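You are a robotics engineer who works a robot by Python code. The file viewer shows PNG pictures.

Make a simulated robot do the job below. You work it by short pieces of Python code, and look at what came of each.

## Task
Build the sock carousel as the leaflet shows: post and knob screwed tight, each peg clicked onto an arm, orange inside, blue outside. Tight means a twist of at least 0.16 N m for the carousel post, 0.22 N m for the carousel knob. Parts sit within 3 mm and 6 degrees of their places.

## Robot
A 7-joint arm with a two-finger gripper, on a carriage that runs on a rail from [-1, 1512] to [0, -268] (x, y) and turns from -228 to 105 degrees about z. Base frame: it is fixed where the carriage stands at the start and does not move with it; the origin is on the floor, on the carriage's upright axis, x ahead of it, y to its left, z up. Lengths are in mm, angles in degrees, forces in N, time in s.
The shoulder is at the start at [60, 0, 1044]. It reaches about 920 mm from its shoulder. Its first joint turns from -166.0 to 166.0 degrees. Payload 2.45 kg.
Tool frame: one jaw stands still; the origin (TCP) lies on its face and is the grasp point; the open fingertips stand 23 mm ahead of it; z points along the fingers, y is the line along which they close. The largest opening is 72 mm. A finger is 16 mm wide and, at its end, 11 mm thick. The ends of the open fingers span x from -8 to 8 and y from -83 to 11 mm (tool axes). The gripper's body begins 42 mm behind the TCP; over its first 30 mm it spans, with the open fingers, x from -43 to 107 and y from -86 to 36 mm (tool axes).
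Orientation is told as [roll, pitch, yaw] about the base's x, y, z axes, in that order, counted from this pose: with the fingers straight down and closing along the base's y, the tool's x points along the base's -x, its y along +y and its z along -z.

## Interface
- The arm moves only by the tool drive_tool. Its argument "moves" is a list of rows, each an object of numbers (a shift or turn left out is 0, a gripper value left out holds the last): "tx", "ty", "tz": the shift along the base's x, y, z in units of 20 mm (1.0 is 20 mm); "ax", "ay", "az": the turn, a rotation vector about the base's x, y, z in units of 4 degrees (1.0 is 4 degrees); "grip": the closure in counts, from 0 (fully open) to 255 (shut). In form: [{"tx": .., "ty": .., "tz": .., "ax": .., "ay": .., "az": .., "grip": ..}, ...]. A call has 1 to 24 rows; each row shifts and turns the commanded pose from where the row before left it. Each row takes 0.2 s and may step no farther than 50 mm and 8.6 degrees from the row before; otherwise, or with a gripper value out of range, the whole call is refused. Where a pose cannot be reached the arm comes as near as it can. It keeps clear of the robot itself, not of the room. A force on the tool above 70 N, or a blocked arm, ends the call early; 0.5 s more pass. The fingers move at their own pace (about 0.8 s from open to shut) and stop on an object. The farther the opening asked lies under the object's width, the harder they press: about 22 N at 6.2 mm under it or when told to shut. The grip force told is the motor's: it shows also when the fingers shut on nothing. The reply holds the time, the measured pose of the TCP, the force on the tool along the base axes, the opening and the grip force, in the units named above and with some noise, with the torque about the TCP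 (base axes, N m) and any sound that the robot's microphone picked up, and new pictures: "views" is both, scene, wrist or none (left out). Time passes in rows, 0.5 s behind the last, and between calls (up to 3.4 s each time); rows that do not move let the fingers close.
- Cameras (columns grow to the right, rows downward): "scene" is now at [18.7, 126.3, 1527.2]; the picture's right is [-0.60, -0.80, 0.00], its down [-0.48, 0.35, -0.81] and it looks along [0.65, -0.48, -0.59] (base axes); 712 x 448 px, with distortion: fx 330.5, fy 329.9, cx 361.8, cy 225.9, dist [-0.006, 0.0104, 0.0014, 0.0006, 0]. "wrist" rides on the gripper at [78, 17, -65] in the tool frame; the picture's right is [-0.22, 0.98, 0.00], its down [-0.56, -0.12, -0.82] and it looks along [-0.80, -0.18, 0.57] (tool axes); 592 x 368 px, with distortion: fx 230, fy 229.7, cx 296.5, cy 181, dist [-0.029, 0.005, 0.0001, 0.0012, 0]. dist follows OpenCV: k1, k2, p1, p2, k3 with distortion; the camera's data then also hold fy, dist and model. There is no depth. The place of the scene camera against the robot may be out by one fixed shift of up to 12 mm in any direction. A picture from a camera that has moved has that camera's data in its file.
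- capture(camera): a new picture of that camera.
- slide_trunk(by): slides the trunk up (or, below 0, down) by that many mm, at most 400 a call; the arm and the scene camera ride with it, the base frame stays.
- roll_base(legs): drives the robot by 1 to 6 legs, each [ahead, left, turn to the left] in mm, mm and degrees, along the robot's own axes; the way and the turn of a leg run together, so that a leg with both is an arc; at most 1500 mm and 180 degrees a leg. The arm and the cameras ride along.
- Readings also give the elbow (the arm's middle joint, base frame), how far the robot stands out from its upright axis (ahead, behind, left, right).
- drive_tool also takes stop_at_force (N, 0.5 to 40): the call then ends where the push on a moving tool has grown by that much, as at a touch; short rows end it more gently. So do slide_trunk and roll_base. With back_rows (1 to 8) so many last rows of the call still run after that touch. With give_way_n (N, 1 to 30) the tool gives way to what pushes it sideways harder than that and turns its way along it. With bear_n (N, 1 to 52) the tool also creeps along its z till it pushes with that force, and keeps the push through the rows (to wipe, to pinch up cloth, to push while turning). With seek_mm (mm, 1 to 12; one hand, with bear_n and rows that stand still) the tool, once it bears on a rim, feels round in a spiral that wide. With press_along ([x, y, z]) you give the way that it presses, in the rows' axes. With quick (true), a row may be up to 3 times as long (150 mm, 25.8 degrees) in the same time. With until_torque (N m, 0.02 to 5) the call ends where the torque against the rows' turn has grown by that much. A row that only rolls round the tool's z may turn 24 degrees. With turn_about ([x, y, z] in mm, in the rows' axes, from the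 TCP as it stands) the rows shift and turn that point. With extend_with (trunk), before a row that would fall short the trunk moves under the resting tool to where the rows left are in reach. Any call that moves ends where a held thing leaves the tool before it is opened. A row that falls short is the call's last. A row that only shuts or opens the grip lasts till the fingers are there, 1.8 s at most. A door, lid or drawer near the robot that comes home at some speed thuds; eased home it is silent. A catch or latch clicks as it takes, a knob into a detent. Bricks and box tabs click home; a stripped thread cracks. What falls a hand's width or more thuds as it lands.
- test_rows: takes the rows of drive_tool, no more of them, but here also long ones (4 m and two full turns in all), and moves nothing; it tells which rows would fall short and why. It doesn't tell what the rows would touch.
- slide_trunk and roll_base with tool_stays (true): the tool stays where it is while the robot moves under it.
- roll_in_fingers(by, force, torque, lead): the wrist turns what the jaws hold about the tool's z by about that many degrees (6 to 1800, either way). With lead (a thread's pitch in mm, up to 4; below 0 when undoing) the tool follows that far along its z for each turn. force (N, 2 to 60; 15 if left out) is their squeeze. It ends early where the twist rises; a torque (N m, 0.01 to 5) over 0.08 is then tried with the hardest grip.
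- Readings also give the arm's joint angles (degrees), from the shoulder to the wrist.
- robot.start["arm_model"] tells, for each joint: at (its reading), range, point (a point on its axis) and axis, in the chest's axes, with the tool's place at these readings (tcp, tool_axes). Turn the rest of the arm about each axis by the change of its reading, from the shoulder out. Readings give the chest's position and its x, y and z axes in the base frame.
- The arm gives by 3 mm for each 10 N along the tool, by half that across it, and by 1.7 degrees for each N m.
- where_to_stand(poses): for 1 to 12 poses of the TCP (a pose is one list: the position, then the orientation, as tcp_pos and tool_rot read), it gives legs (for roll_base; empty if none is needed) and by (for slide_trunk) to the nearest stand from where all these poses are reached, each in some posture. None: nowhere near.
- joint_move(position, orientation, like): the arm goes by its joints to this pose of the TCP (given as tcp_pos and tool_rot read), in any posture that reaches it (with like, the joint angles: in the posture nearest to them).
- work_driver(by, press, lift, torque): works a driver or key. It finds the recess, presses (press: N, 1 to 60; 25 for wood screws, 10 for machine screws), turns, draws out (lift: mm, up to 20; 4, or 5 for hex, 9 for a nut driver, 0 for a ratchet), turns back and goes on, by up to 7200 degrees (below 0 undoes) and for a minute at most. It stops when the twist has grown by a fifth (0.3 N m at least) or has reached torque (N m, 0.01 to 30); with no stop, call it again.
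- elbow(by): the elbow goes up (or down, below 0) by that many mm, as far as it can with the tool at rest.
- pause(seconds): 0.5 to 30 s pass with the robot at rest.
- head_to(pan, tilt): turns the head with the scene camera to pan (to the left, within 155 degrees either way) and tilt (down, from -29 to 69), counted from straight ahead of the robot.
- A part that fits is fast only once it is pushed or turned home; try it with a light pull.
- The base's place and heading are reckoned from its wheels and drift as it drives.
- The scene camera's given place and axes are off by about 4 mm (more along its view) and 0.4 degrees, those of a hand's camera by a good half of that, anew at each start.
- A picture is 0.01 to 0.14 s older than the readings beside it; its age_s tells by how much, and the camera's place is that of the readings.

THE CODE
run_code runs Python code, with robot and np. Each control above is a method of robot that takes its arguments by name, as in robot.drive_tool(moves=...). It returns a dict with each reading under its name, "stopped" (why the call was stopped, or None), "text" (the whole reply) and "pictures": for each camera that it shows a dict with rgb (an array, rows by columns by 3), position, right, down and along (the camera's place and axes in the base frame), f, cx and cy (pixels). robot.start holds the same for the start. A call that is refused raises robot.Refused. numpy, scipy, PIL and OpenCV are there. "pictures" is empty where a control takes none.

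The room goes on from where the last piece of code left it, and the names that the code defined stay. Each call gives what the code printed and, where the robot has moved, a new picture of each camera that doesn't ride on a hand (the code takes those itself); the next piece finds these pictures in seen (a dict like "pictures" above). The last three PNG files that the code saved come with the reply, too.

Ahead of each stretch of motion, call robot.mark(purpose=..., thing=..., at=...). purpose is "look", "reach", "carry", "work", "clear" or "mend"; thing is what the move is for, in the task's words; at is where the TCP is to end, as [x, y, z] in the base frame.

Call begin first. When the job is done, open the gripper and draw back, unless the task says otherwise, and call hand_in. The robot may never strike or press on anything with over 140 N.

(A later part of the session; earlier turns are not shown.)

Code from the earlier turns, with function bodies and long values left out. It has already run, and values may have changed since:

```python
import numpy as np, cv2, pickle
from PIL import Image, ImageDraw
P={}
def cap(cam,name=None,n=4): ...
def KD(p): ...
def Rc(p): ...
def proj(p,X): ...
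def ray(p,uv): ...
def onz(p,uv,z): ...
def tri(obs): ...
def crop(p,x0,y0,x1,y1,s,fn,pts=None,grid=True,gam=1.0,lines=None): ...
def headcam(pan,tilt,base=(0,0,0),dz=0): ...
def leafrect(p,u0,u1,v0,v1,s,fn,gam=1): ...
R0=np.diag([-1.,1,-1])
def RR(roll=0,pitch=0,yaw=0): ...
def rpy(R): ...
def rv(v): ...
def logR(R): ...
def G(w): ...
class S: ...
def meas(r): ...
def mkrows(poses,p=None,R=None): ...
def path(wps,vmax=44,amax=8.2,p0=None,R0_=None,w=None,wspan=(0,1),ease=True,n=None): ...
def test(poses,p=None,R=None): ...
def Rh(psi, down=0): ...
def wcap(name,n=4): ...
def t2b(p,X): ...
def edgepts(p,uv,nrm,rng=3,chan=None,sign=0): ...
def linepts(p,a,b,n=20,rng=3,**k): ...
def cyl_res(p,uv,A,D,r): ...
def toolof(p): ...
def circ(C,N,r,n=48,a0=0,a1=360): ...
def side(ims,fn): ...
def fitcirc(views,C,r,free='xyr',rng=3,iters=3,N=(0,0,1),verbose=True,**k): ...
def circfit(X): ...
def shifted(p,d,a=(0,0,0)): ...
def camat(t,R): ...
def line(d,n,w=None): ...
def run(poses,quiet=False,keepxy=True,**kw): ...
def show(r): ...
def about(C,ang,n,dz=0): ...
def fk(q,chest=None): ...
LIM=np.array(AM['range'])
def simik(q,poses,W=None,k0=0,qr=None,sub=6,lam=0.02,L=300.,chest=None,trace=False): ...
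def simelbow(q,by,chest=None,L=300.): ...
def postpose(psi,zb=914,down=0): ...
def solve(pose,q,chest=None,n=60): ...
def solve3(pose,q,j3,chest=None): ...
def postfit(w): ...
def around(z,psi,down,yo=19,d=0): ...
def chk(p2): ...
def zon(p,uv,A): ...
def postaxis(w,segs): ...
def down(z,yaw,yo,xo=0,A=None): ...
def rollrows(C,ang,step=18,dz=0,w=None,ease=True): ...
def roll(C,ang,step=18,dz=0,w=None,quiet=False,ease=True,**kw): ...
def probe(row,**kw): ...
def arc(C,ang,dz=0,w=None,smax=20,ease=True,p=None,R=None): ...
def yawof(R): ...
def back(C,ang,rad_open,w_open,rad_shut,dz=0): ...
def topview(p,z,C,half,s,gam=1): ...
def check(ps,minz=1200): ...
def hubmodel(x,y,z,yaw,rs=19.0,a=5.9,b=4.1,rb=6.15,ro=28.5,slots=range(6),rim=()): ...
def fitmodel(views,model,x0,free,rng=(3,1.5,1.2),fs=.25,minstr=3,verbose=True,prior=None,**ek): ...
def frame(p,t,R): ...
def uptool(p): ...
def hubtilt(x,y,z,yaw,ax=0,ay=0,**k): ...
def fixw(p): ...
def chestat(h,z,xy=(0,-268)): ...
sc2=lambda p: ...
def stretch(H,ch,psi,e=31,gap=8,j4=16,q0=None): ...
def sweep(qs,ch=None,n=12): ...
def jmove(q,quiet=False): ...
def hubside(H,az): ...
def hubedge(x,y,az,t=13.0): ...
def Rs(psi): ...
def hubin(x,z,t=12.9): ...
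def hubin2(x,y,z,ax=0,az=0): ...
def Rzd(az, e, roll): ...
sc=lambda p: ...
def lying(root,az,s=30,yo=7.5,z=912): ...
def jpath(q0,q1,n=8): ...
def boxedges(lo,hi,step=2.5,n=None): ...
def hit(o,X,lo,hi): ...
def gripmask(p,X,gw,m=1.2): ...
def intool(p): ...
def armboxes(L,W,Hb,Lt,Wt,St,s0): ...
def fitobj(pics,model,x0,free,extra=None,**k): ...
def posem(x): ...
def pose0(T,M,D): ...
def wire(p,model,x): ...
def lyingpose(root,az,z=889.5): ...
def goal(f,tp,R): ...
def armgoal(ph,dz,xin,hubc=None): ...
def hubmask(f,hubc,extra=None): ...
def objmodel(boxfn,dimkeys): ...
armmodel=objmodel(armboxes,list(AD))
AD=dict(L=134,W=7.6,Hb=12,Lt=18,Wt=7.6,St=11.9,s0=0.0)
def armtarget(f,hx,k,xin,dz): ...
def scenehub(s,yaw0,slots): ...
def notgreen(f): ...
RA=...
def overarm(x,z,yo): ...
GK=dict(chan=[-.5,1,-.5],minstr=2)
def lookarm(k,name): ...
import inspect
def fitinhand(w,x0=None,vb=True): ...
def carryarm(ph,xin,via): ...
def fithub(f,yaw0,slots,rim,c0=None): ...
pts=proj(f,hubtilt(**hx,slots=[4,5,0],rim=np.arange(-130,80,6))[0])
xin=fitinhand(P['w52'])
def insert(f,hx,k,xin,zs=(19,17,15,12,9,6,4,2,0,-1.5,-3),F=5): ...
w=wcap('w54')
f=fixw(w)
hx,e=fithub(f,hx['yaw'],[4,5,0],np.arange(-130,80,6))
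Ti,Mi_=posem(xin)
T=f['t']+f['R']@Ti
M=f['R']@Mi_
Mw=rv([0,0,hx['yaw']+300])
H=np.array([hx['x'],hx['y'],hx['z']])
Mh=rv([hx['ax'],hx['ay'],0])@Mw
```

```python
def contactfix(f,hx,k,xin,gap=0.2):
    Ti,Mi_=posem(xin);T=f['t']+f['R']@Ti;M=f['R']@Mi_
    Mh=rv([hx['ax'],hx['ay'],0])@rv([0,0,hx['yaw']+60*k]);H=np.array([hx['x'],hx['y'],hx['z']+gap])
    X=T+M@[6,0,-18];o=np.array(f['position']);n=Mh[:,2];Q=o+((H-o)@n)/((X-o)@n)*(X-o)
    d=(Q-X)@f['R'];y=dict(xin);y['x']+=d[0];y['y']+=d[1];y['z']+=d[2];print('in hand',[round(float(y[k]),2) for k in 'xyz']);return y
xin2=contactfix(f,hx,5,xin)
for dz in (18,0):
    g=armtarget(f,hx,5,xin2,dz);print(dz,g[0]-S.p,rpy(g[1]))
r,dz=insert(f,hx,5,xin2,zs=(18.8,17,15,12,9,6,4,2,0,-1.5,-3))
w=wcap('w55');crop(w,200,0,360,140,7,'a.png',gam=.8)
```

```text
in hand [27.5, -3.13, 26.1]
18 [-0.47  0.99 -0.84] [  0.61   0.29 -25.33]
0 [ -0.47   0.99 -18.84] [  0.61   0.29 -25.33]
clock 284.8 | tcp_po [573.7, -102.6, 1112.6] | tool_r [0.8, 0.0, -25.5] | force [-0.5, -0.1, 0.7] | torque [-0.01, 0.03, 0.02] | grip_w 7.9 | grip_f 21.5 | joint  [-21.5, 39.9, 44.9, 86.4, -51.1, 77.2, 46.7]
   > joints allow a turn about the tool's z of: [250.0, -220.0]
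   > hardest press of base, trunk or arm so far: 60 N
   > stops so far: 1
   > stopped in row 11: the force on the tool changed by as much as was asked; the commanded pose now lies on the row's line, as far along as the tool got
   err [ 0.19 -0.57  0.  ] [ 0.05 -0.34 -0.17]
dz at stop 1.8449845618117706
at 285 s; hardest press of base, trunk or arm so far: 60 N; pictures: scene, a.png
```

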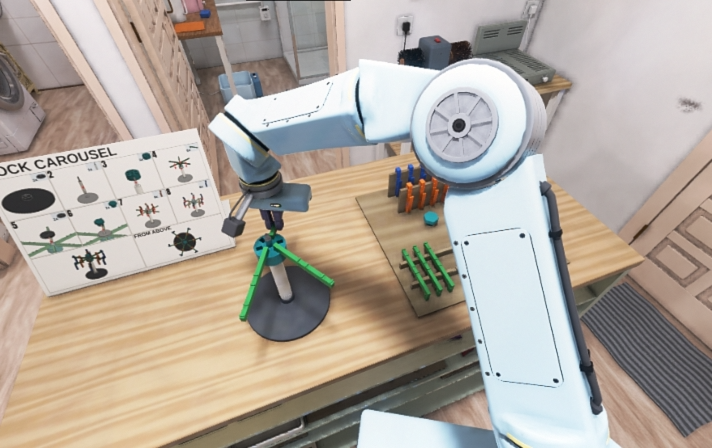

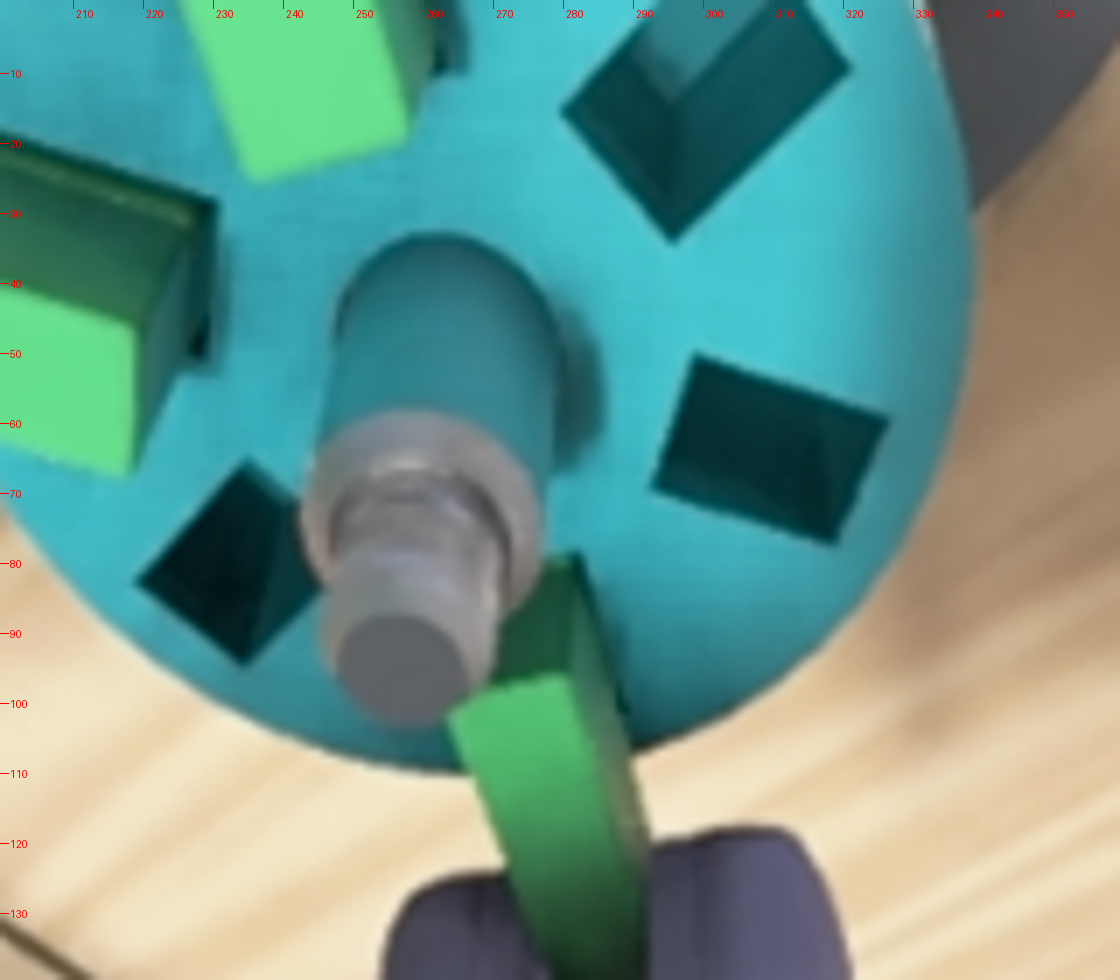

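```python
def leave_to(tgt,via,w_open=18,side=2.0,up=1150):
    p0,Rb=S.p.copy(),S.R.copy();p1=p0+Rb[:,1]*side
    ps=[(p0,Rb,w_open),(p1+[0,0,4],Rb)]
    Rm=lambda k:rv(logR(tgt[1]@Rb.T)*k)@Rb
    wps=[(np.r_[p1[:2],up],Rb)]+[(np.array(p,float),Rm(k)) for p,k in via]+[(tgt[0]+[0,0,35],tgt[1]),tgt]
    return ps+path(wps,p0=ps[-1][0],R0_=Rb)
tgt=overarm(RA[2],962,4.8)
ps=leave_to(tgt,[((540,-215,1150),.3),((480,-380,1070),.8)])
print(check(ps))
robot.mark(purpose='clear',thing='carousel arm',at=[float(v) for v in ps[3][0]])
r=run(ps[:2],quiet=True)
robot.mark(purpose='reach',thing='carousel arm',at=[float(v) for v in tgt[0]-[0,0,27]])
r=run(ps[2:])
f,x=lookarm(2,'w56');s=cap('scene','s56');crop(s,220,170,380,330,6,'b.png')
```

```text
rows 15 end q [ 22.  39.  41. 123. -57.  40.  13.] | margins [138.  78.  95.  24. 107.  82. 126.] | min|j6| 40.0 | elbow z 1395.0 | err 0.0
True
clock 288.9 | tcp_po [448.4, -438.0, 962.1] | tool_r [0.1, -0.4, -0.2] | force [-0.8, 0.4, 0.3] | torque [-0.01, -0.01, -0.02] | grip_w 18.0 | grip_f 0.0 | joint  [22.0, 39.5, 40.4, 122.9, -57.4, 39.4, 14.2]
   > joints allow a turn about the tool's z of: [330.0, -190.0]
   > hardest press of base, trunk or arm so far: 60 N
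   > stops so far: 1
   err [-0.6 -0.1  0.1] [ 0.1 -0.4 -0.2]
{'x': 419.99, 'y': -441.18, 'rz': -1.28} med 0.18 n 62
{'x': 418.44, 'y': -440.49, 'z': 914.64, 'rz': -1.29} med 0.17 n 59
at 289 s; hardest press of base, trunk or arm so far: 60 N; pictures: scene, a.png, b.png
```

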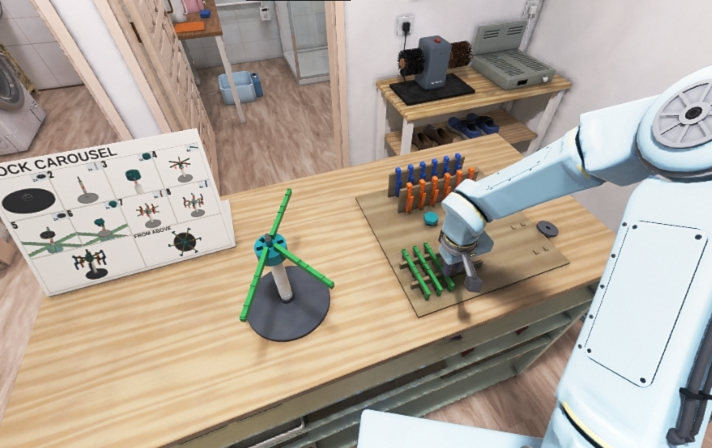

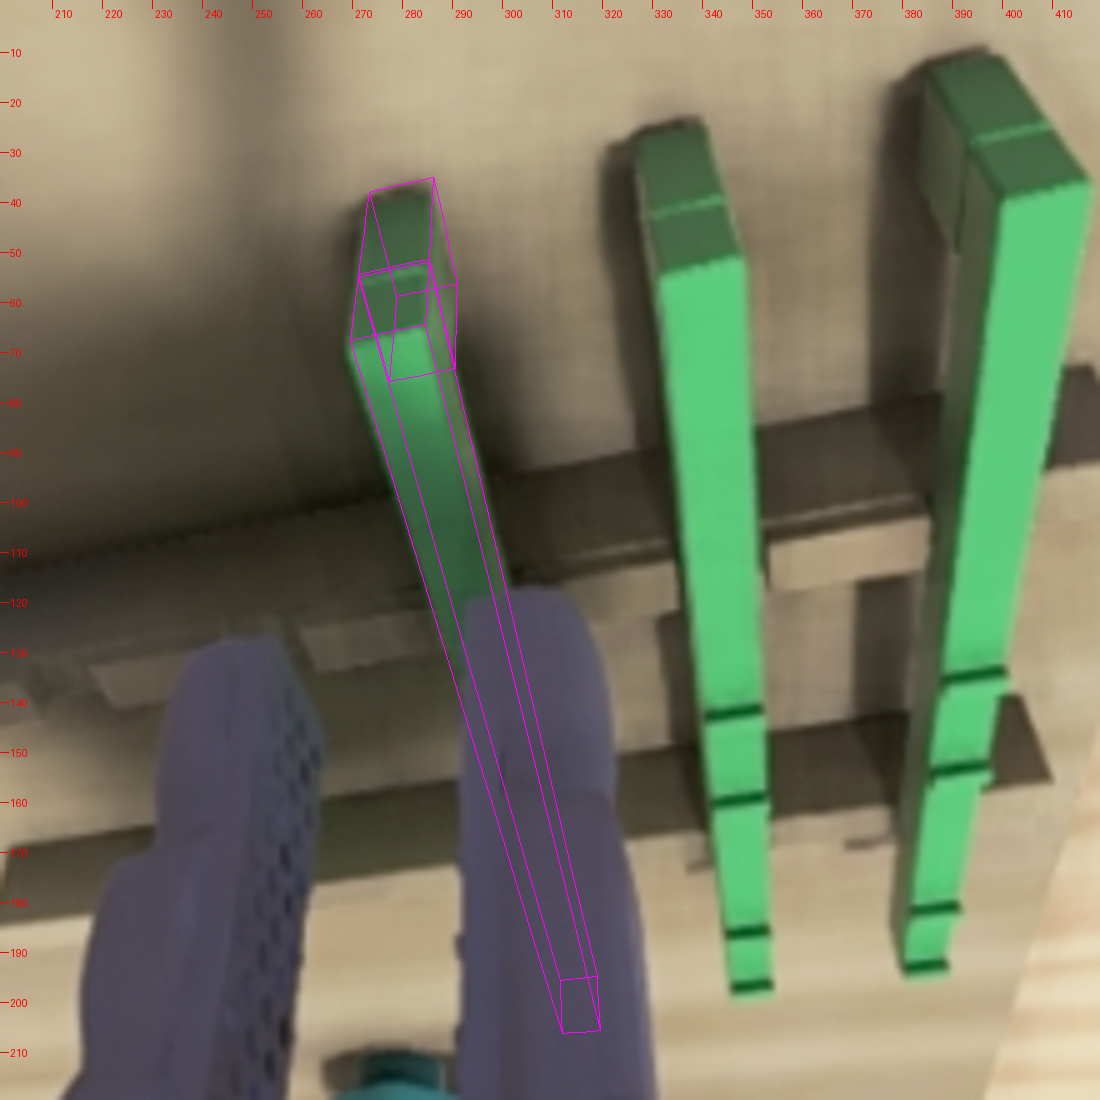

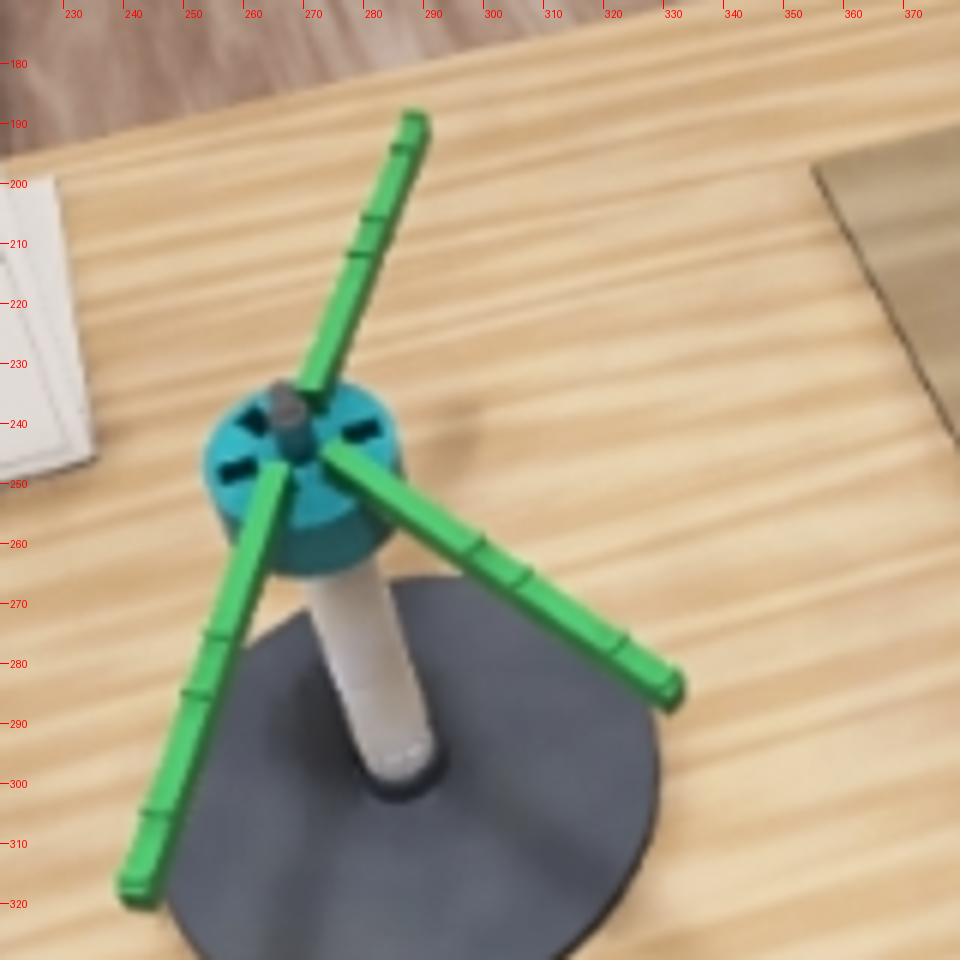

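```python
def rackfit(f,k):
    x0=dict(RA[k]);x0['z']=910.6
    x,e=fitobj([f],armmodel,x0,['x','y','rz'],rng=(6,3,2,1.2),**GK);return x
def griparm(f,x):
    tp,R=goal(f,*overarm(x,935.6,4.5))
    r=run([(np.r_[tp[:2],950],R),(np.r_[tp[:2],941],R),(tp,R)],stop_at_force=8,quiet=True)
    if r['stopped']: show(r);return False
    r=run([(S.p,S.R,0)]);return 6.5<r['grip_width']<9
XN=pose0([27.7,-3.1,25.6],R0,AD)
def fitinhand(w,x0=None,vb=True,z=25.6):
    fi=intool(w);x0=dict(x0 or XN);x0['z']=z
    xin,e=fitobj([fi],armmodel,x0,['x','y','rx','ry','rz'],rng=(3,2,1.2),prior={'rx':(0.3,.4),'rz':(0.2,.4),'ry':(0,1.0)},verbose=vb,**GK)
    return xin
print('check on last',[round(float(fitinhand(P['w52'],z=26.1)[k]),2) for k in 'xyz'])
x=rackfit(f,2)
def carryarm(ph,xin,via,dz=26):
    g=armgoal(ph,dz,xin,hubc=np.array([535.6,-88.3]));Rm=lambda k:rv(logR(g[1]@S.R.T)*k)@S.R
    wps=[(S.p+[0,0,45],S.R)]+[(np.array(p,float),Rm(k)) for p,k in via]+[(g[0]+[0,0,20],g[1]),g]
    return path(wps),g
if griparm(f,x):
    w=wcap('w57');xin=fitinhand(w)
    ps,g=carryarm(34.5,xin,[((490,-330,1120),.4),((545,-170,1175),.85)])
    print(g[0],rpy(g[1]))
    robot.mark(purpose='carry',thing='carousel arm',at=[float(v) for v in g[0]-[0,0,26]])
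    if check(ps):
        r=run(ps);w=wcap('w58');f=fixw(w)
        hx,e=fithub(f,34.5,[0,1,4],np.arange(-60,140,6))
        pts=proj(f,hubtilt(**hx,slots=[0,1],rim=np.arange(-60,140,6))[0])
        crop(w,200,0,360,130,7,'a.png',pts=pts,gam=.8,lines=wire(intool(w),armmodel,xin))
        for dz in (18,0):
            g=armtarget(f,hx,0,xin,dz);print(dz,g[0]-S.p,rpy(g[1]))
```

```text
{'x': 28.22, 'y': -2.91, 'rx': 0.27, 'ry': -1.05, 'rz': 1.26} med 0.16 n 51
{'x': 28.22, 'y': -2.91, 'rx': 0.27, 'ry': -1.05, 'rz': 1.26} med 0.16 n 51
{'x': 28.22, 'y': -2.91, 'rx': 0.27, 'ry': -1.05, 'rz': 1.26} med 0.16 n 51
check on last [28.22, -2.91, 26.1]
{'x': 420.34, 'y': -441.32, 'rz': -1.31} med 0.18 n 63
clock 291.3 | tcp_po [449.9, -436.7, 937.1] | tool_r [0.0, -0.1, -0.9] | force [0.2, -0.4, 0.7] | torque [0.01, -0.01, -0.01] | grip_w 8.0 | grip_f 22.0 | joint  [19.0, 42.1, 36.7, 122.9, -59.7, 36.2, 18.8]
   > mean force: [0.02, -0.13, -0.24]
   > joints allow a turn about the tool's z of: [330.0, -200.0]
   > hardest press of base, trunk or arm so far: 60 N
   > stops so far: 1
   err [ 0.34 -0.63  0.56] [ 0.04 -0.3   0.23]
{'x': 27.93, 'y': -2.7, 'rx': -0.15, 'ry': -1.48, 'rz': 0.37} med 0.13 n 52
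[ 568.32  -62.24 1135.36] [-0.14  1.48 34.87]
rows 14 end q [-23.  44.  54.  80. -62.  89. -11.] | margins [138.  74.  88.  24. 102.  71. 157.] | min|j6| 40.0 | elbow z 1378.0 | err 0.0
clock 293.6 | tcp_po [516.5, -267.8, 1151.3] | tool_r [-0.4, 0.6, 20.3] | force [0.6, 0.7, 0.8] | torque [-0.02, 0.02, -0.02] | grip_w 0.1 | grip_f 17.2 | joint  [9.6, 29.1, 58.5, 102.8, -49.1, 75.9, -11.9]
   > joints allow a turn about the tool's z of: [200.0, -170.0]
   > heard: thud
   > hardest press of base, trunk or arm so far: 60 N
   > stops so far: 1
   > stopped in row 10: the held thing left the tool; the commanded pose is now the measured one
   err [0. 0. 0.] [0. 0. 0.]
{'x': 535.62, 'y': -87.41, 'z': 1085.05, 'yaw': 33.97, 'ax': 0.56, 'ay': -0.42} med 0.05 n 41
18 [ 53.28 206.2  -23.19] [-0.21  1.35 34.35]
0 [ 53.28 206.2  -41.19] [-0.21  1.35 34.35]
at 294 s; hardest press of base, trunk or arm so far: 60 N; pictures: scene, a.png
```

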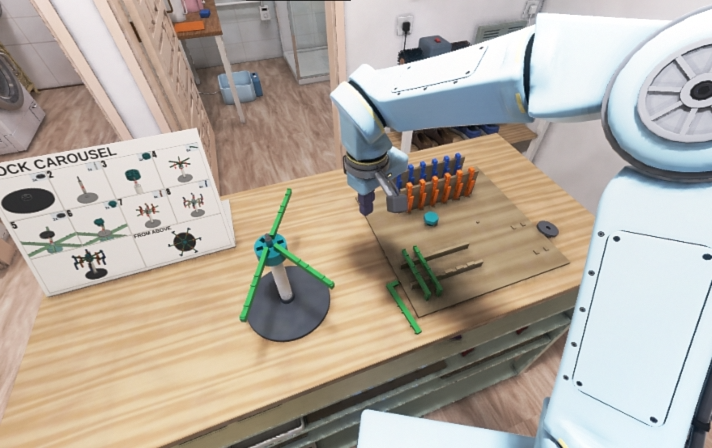

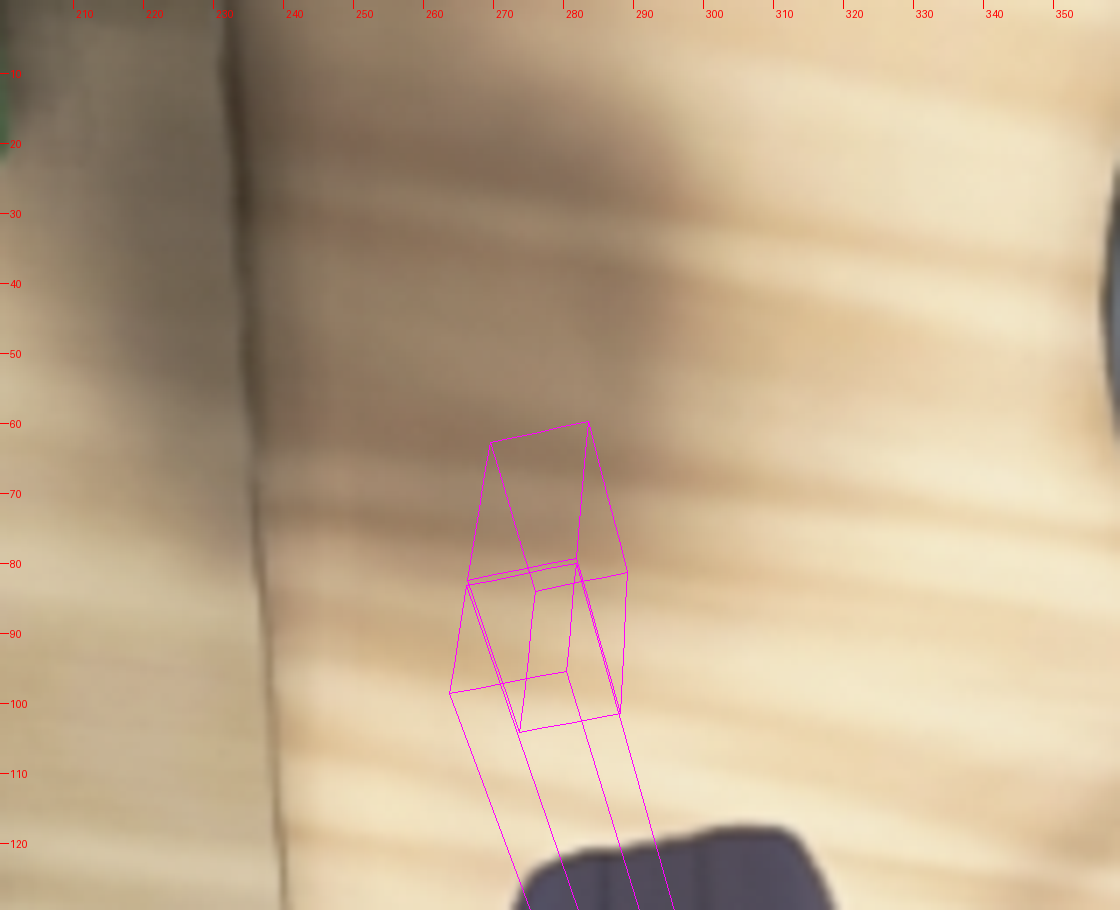

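```python
s=cap('scene','s59',8);q=sc(s)
crop(s,370,230,470,345,9,'a.png',gam=.8)
Image.fromarray(P['w58']['rgb']).resize((1184,736),Image.BICUBIC).save('b.png')
for r in S.log[-32:]:
    if 236<r['clock']<272: print(r['clock'],r['tcp_pos'],r['tool_rot'],r['grip_width'],r['joint angles'])
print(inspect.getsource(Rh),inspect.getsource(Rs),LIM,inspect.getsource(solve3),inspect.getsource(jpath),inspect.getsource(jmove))
print(armmodel(**XN)[3])
```

```text
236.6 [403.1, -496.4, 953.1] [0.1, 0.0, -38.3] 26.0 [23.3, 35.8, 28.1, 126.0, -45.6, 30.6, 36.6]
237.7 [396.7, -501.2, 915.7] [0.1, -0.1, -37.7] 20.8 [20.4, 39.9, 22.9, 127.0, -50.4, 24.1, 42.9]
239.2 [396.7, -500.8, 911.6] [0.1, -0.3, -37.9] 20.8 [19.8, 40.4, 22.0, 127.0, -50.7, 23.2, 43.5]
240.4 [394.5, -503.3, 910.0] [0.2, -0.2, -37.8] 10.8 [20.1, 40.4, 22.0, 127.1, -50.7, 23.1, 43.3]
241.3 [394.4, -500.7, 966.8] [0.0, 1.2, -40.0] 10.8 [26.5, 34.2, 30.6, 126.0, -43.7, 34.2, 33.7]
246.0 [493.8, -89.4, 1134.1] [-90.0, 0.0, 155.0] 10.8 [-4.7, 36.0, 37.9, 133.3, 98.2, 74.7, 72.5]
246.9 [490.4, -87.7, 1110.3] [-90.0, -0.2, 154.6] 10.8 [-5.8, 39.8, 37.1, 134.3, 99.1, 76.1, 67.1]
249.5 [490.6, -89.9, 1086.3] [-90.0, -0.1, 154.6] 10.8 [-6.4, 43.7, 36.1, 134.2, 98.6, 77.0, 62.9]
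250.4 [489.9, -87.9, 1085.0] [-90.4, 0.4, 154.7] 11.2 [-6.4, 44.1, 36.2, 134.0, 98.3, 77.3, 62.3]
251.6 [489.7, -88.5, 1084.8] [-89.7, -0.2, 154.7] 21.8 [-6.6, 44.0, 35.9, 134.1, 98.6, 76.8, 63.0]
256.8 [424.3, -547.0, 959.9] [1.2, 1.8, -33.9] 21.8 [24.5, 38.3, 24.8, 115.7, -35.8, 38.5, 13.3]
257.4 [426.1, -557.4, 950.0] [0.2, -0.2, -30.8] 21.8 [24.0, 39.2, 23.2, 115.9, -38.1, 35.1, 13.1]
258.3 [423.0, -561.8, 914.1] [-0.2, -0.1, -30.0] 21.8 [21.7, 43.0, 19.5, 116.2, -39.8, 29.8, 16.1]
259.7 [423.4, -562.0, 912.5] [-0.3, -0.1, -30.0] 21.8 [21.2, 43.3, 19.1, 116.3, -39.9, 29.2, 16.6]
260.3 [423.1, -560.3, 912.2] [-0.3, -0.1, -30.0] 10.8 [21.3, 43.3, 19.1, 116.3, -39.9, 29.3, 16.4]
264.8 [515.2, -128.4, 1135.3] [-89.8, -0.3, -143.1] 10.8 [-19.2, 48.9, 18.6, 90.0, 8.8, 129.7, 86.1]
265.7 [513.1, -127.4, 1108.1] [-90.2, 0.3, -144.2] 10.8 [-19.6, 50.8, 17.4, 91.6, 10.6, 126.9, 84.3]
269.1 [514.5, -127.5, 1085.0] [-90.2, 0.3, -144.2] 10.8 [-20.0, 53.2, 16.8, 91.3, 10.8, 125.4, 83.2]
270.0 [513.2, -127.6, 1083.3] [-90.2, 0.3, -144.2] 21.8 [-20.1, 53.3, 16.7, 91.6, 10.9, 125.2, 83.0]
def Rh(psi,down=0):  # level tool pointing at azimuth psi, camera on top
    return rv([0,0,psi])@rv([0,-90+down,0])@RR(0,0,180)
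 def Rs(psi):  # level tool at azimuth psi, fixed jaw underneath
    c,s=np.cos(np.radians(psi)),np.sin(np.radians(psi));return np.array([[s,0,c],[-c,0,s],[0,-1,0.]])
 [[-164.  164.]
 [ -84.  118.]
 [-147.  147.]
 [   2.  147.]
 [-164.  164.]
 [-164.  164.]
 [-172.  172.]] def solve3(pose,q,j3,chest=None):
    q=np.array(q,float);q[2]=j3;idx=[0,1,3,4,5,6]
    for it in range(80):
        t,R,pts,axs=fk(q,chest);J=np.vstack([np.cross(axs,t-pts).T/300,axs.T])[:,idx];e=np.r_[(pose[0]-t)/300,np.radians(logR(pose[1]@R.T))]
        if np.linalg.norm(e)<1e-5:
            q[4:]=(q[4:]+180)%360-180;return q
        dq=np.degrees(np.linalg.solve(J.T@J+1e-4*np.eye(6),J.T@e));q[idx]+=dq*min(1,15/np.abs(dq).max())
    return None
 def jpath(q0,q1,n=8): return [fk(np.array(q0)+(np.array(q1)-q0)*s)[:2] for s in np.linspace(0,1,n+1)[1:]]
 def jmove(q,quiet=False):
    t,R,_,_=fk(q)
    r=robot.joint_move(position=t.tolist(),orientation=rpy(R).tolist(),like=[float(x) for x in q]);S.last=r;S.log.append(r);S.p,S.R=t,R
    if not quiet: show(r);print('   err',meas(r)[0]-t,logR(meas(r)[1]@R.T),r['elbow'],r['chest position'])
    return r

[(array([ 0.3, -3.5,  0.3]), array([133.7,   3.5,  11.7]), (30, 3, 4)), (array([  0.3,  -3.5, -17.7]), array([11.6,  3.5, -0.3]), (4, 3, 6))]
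at 294 s; hardest press of base, trunk or arm so far: 60 N; pictures: a.png, b.png
```

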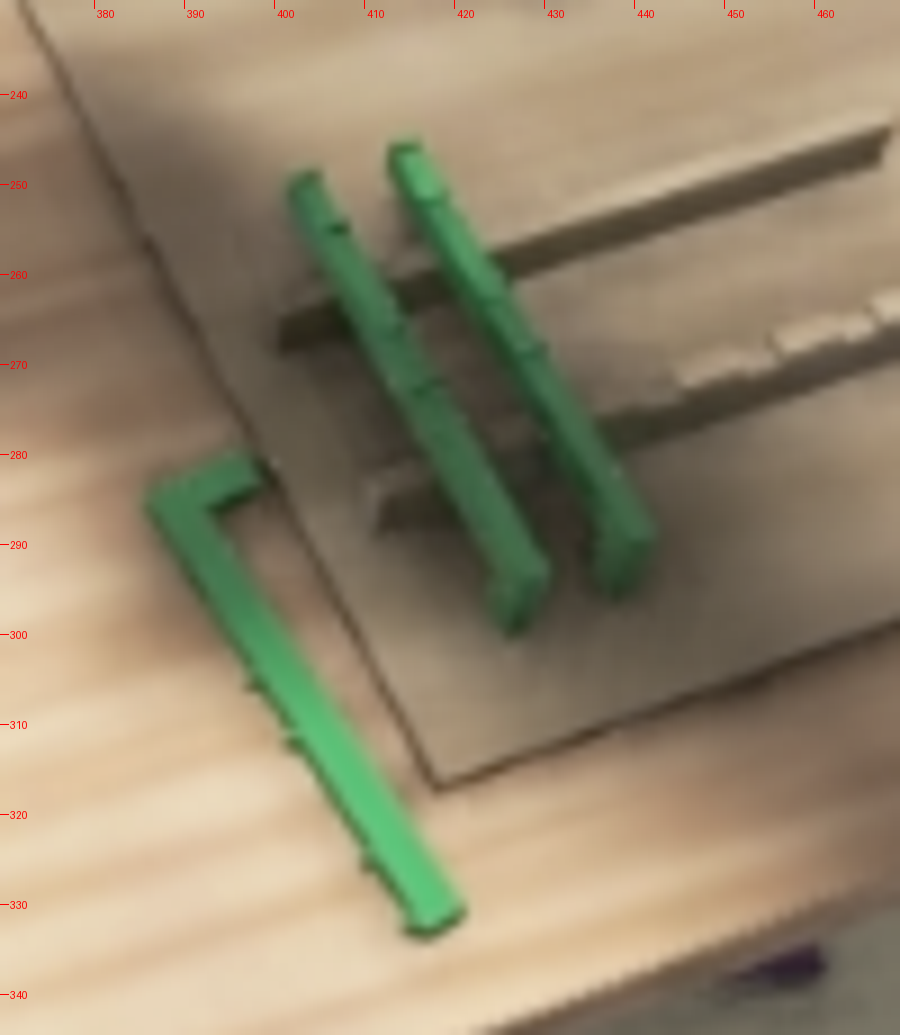

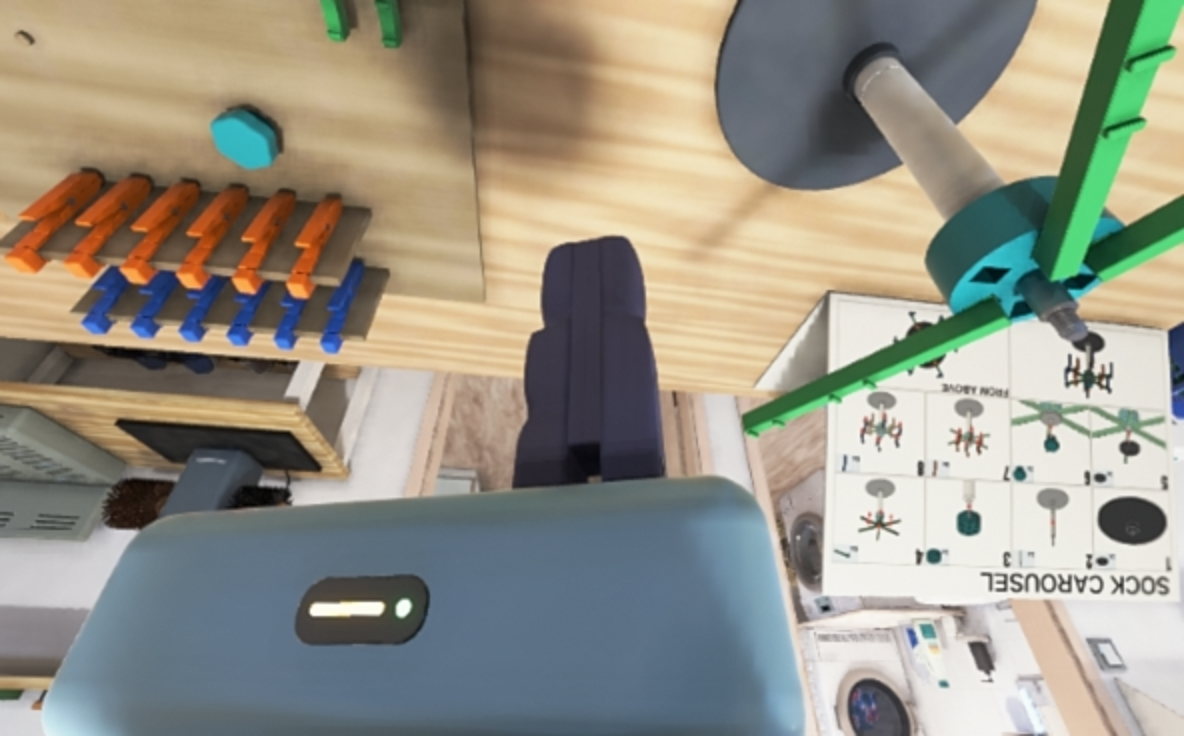

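```python
a=onz(q,np.array([[386.0,284.5],[414.3,333.0],[396,279.7]]),891) if False else [onz(q,uv,891) for uv in ([386.0,284.5],[414.5,332.5],[396,279.7])]
print(np.array(a).round(1))
a=np.array(a).reshape(3,3);e1=a[1]-a[0];e1/=np.linalg.norm(e1);e2=np.array([0,0,1.]);e3=np.cross(e1,e2)
M=np.c_[e1,e2,e3];T=a[0]-12*e3-4*e2
x,e=fitobj([q],armmodel,pose0(T,M,AD),['x','y','rz'],rng=(2,1.5,1.2),**GK)
crop(s,370,265,440,345,12,'a.png',gam=.8,lines=wire(q,armmodel,x))
Tf,Mf=posem(x);print(Tf,Mf)
SG=34
Rg=np.c_[Mf[:,0],Mf[:,2],[0,0,-1]];print(np.linalg.det(Rg),rpy(Rg))
pg=Tf+Mf@[SG,0,12.8];pg[2]=907.5;print(pg)
xin=pose0(Rg.T@(Tf-pg),Rg.T@Mf,AD);print(posem(xin))
g=armgoal(34,30,xin);print(g[0],rpy(g[1]),np.linalg.norm(logR(g[1]@Rg.T)))
p1=path([(pg+[0,0,60],Rg),(pg,Rg)]);check(p1)
Rm=lambda k:rv(logR(g[1]@Rg.T)*k)@Rg
p2=path([(pg+[0,0,50],Rg),((440,-290,1100),Rm(.15)),((480,-200,1200),Rm(.4)),((550,-90,1210),Rm(.8)),(g[0]+[0,0,30],g[1]),g],p0=pg,R0_=Rg,vmax=30)
check(p1+p2)
o=simik(S.last['joint angles'],p1+p2,sub=3);print(o[len(p1):].round(0))
```

```text
[[ 491.8 -310.5  891. ]
 [ 364.2 -320.2  891. ]
 [ 495.6 -337.7  891. ]]
{'x': 494.97, 'y': -321.22, 'rz': 2.11} med 0.17 n 139
[ 494.97 -321.22  887.  ] [[-0.99  0.   -0.11]
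 [-0.11  0.    0.99]
 [ 0.    1.    0.  ]]
1.0 [0.   0.   6.42]
[ 459.75 -312.3   907.5 ]
(array([-34. , -12.8,  20.5]), array([[ 1.,  0.,  0.],
       [ 0.,  0.,  1.],
       [ 0., -1.,  0.]]))
[ 564.53  -44.63 1127.3 ] [  90.    0. -146.] 160.59443900569985
rows 7 end q [ -0.  44.  33. 126. -66.  31.  37.] | margins [151.  74.  89.  21.  98.  92. 135.] | min|j6| 31.0 | elbow z 1370.0 | err 0.0
rows 33 end q [ 68. -84.  88.  91. -16.  57. 162.] | margins [96.  0. 55. 15. 98. 92. 10.] | min|j6| 1.0 | elbow z 1144.0 | err 37.9
[[   2.   43.   35.  126.  -64.   33.   34.  322. -423. 1378.    0.]
 [   5.   40.   40.  126.  -60.   37.   29.  302. -427. 1395.    0.]
 [   8.   36.   43.  127.  -56.   37.   29.  277. -426. 1415.    0.]
 [  12.   31.   47.  128.  -53.   35.   30.  249. -421. 1435.    0.]
 [  16.   26.   51.  130.  -48.   34.   30.  219. -412. 1454.    0.]
 [  20.   22.   56.  131.  -43.   32.   30.  189. -400. 1471.    0.]
 [  26.   17.   62.  132.  -37.   30.   30.  159. -383. 1485.    0.]
 [  31.   12.   67.  132.  -30.   26.   32.  132. -358. 1496.    0.]
 [  36.    6.   71.  132.  -22.   22.   35.  111. -328. 1503.    0.]
 [  37.    1.   74.  131.  -16.   19.   38.   96. -296. 1507.    0.]
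 [  37.   -2.   76.  130.  -20.   16.   52.   86. -273. 1507.    0.]
 [  46.   -7.   86.  129.  -23.   12.   67.   79. -237. 1505.    0.]
 [  51.  -14.   90.  129.  -18.    6.   75.   73. -186. 1495.    0.]
 [  53.  -22.   91.  129.  -11.    2.   82.   69. -135. 1477.    0.]
 [  54.  -30.   92.  128.   -5.   -1.   88.   68.  -87. 1453.    0.]
 [  55.  -38.   92.  126.    1.   -2.   94.   67.  -41. 1422.    0.]
 [  56.  -46.   91.  124.    6.   -1.   99.   68.    0. 1385.    0.]
 [  57.  -54.   89.  120.   11.    3.  104.   70.   37. 1342.    0.]
 [  59.  -62.   87.  117.   14.    9.  108.   75.   67. 1293.    0.]
 [  60.  -70.   84.  112.   17.   16.  113.   84.   89. 1242.    0.]
 [  62.  -78.   80.  108.   17.   26.  117.   96.  103. 1191.    0.]
 [  64.  -84.   76.  102.   16.   36.  123.  112.  108. 1152.    8.]
 [  66.  -84.   75.   97.    9.   45.  133.  125.  106. 1153.   30.]
 [  68.  -84.   78.   92.   -1.   54.  146.  136.  104. 1151.   38.]
 [  68.  -84.   83.   91.   -9.   57.  156.  138.  104. 1148.   33.]
 [  68.  -84.   88.   91.  -16.   57.  162.  136.  105. 1144.   21.]]
at 294 s; hardest press of base, trunk or arm so far: 60 N; pictures: a.png
```

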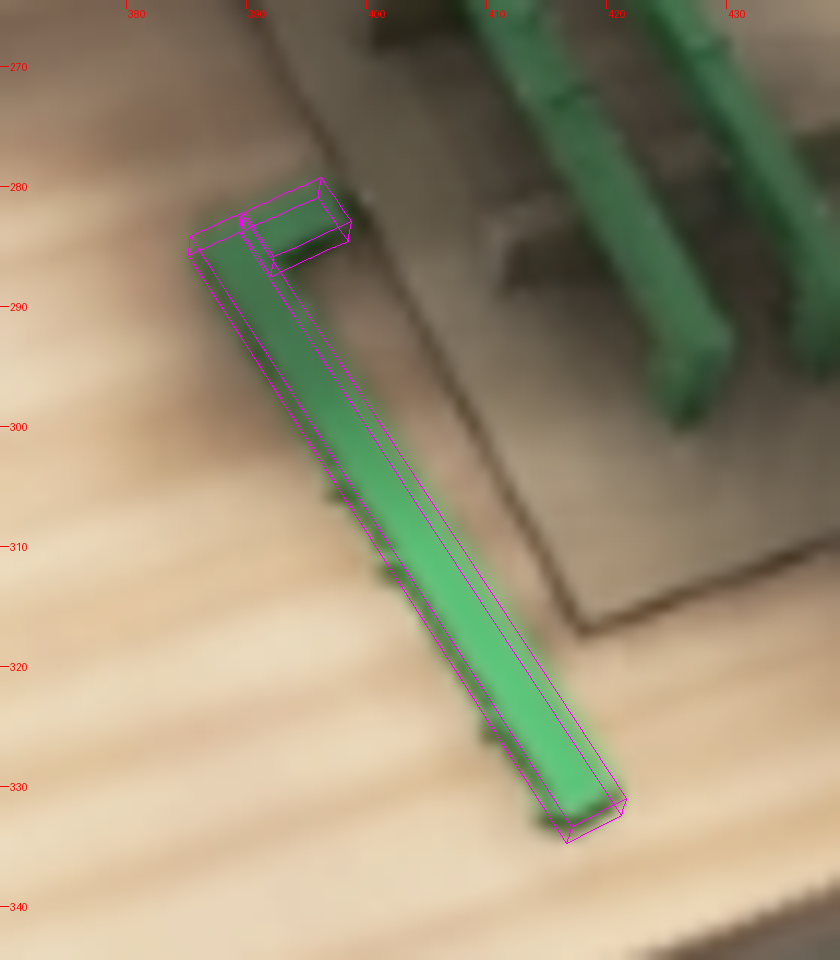

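```python
qa=simik(S.last['joint angles'],p1+path([(pg+[0,0,60],Rg)],p0=pg,R0_=Rg),sub=3)[-1,:7]
gh=(g[0]+[0,0,45],g[1])
for j3 in (0,15,30,45):
    qb=solve3(gh,[-35,53,17,91,11,125,-97],j3);print(j3,None if qb is None else (qb.round(0),fk(qb)[2][3].round(0)))
qb=solve3(gh,[-35,53,17,91,11,125,-97],25)
jp=jpath(qa,qb,8)
for p in jp: print(p[0].round(0),p[1][:,2].round(2),p[1][:,0].round(2))
```

```text
0 (array([ -73.,   44.,    0.,   89., -124.,  120., -177.]), array([ 275.,  -77., 1367.]))
15 (array([ -64.,   45.,   15.,   89.,  140., -134.,   94.]), array([ 304., -106., 1363.]))
30 (array([ -54.,   47.,   30.,   89., -160.,  152.,  161.]), array([ 335., -135., 1351.]))
45 None
[ 481. -308.  973.] [-0.01 -0.21 -0.98] [-1.    0.08 -0.  ]
[ 508. -300.  987.] [ 0.04 -0.42 -0.91] [-0.95  0.26 -0.16]
[ 538. -282. 1010.] [ 0.14 -0.6  -0.79] [-0.81  0.39 -0.43]
[ 565. -252. 1040.] [ 0.26 -0.73 -0.64] [-0.54  0.44 -0.72]
[ 584. -211. 1076.] [ 0.38 -0.81 -0.46] [-0.13  0.45 -0.89]
[ 591. -160. 1112.] [ 0.47 -0.84 -0.28] [ 0.33  0.46 -0.82]
[ 584. -103. 1145.] [ 0.53 -0.84 -0.12] [ 0.7   0.51 -0.5 ]
[ 565.  -45. 1172.] [ 0.56 -0.83  0.  ] [0.83 0.56 0.  ]
at 294 s; hardest press of base, trunk or arm so far: 60 N; pictures: none, as the robot has not moved
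```

```python
def sweep(pose,q0,j3s):
    q=np.array(q0,float);out={}
    for j3 in j3s:
        qq=solve3(pose,q,j3)
        if qq is not None: q=qq;out[j3]=qq.copy()
    return out
for tilt in (0,15,-15,25,-25):
    Rg2=rv(Rg[:,1]*tilt)@Rg;c=Tf+Mf@[SG,0,12.8];pg2=c-Rg2[:,2]*19
    xi=pose0(Rg2.T@(Tf-pg2),Rg2.T@Mf,AD);g2=armgoal(34,10,xi)
    print('tilt',tilt,'tool z at pick',Rg2[:,2].round(2),'az',np.degrees(np.arctan2(g2[1][1,2],g2[1][0,2])).round())
    for js in ((0,10,20,30),(0,-10,-20,-30)):
        for k,v in sweep(g2,[-73,44,0,89,-124,120,-177],js).items(): print('   ',v.round(0),fk(v)[2][3].round(0))
```

```text
tilt 0 tool z at pick [ 0.  0. -1.] az -56.0
    [ -73.   50.    0.   91. -122.  119. -169.] [ 294.  -59. 1333.]
    [ -66.   50.   10.   91. -133.  128. -174.] [ 316.  -81. 1331.]
    [ -60.   52.   20.   91. -145.  139.  178.] [ 337. -103. 1325.]
    [ -54.   54.   30.   91. -162.  153.  166.] [ 359. -125. 1314.]
    [ -73.   50.    0.   91. -122.  119. -169.] [ 294.  -59. 1333.]
    [ -79.   50.  -10.   91. -113.  110. -166.] [ 273.  -37. 1331.]
    [ -85.   52.  -20.   91. -104.  102. -163.] [ 252.  -15. 1325.]
    [ -91.   54.  -30.   91.  -95.   94. -162.] [ 231.    7. 1314.]
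tilt 15 tool z at pick [-0.26 -0.03 -0.97] az -41.0
    [ -73.   45.    0.  103. -128.  106. -156.] [ 278.  -73. 1362.]
    [ -66.   45.   10.  103. -136.  115. -161.] [ 300.  -96. 1360.]
    [ -59.   47.   20.  103. -145.  124. -167.] [ 323. -119. 1353.]
    [ -53.   49.   30.  103. -156.  135. -175.] [ 346. -142. 1343.]
    [ -73.   45.    0.  103. -128.  106. -156.] [ 278.  -73. 1362.]
    [ -80.   45.  -10.  103. -120.   98. -152.] [ 256.  -50. 1360.]
    [ -87.   47.  -20.  103. -113.   90. -148.] [ 234.  -27. 1353.]
    [ -94.   49.  -30.  103. -105.   81. -146.] [ 211.   -4. 1343.]
tilt -15 tool z at pick [ 0.26  0.03 -0.97] az -71.0
    [ -71.   56.    0.   77. -125.  137.  174.] [ 316.  -51. 1299.]
    [ -66.   56.   10.   77. -139.  148.  167.] [ 335.  -71. 1297.]
    [ -60.   57.   20.   77. -160.  165.  152.] [ 354.  -92. 1291.]
    [ -71.   56.    0.   77. -125.  137.  174.] [ 316.  -51. 1299.]
    [ -77.   56.  -10.   77. -113.  127.  178.] [ 297.  -30. 1297.]
    [ -82.   57.  -20.   77. -103.  119. -180.] [ 278.  -10. 1291.]
    [ -87.   59.  -30.   77.  -92.  111. -179.] [ 260.   11. 1280.]
tilt 25 tool z at pick [-0.42 -0.05 -0.91] az -31.0
    [ -72.   42.    0.  110. -134.  100. -147.] [ 271.  -85. 1377.]
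    [ -65.   42.   10.  110. -141.  108. -153.] [ 293. -108. 1375.]
    [ -58.   44.   20.  110. -149.  116. -159.] [ 315. -132. 1369.]
    [ -51.   46.   30.  110. -158.  126. -167.] [ 339. -156. 1359.]
    [ -72.   42.    0.  110. -134.  100. -147.] [ 271.  -85. 1377.]
    [ -80.   42.  -10.  110. -128.   92. -143.] [ 249.  -62. 1375.]
    [ -87.   44.  -20.  110. -122.   84. -139.] [ 227.  -38. 1369.]
    [ -94.   46.  -30.  110. -116.   76. -135.] [ 204.  -14. 1359.]
tilt -25 tool z at pick [ 0.42  0.05 -0.91] az -81.0
    [ -70.   60.    0.   67. -135.  154.  156.] [ 332.  -49. 1272.]
    [ -70.   60.    0.   67. -135.  154.  156.] [ 332.  -49. 1272.]
    [ -75.   60.  -10.   67. -119.  143.  163.] [ 316.  -30. 1270.]
    [ -80.   61.  -20.   67. -107.  134.  167.] [ 299.  -11. 1264.]
    [-84.  63. -30.  67. -95. 126. 169.] [ 283.    8. 1254.]
at 294 s; hardest press of base, trunk or arm so far: 60 N; pictures: none, as the robot has not moved
```

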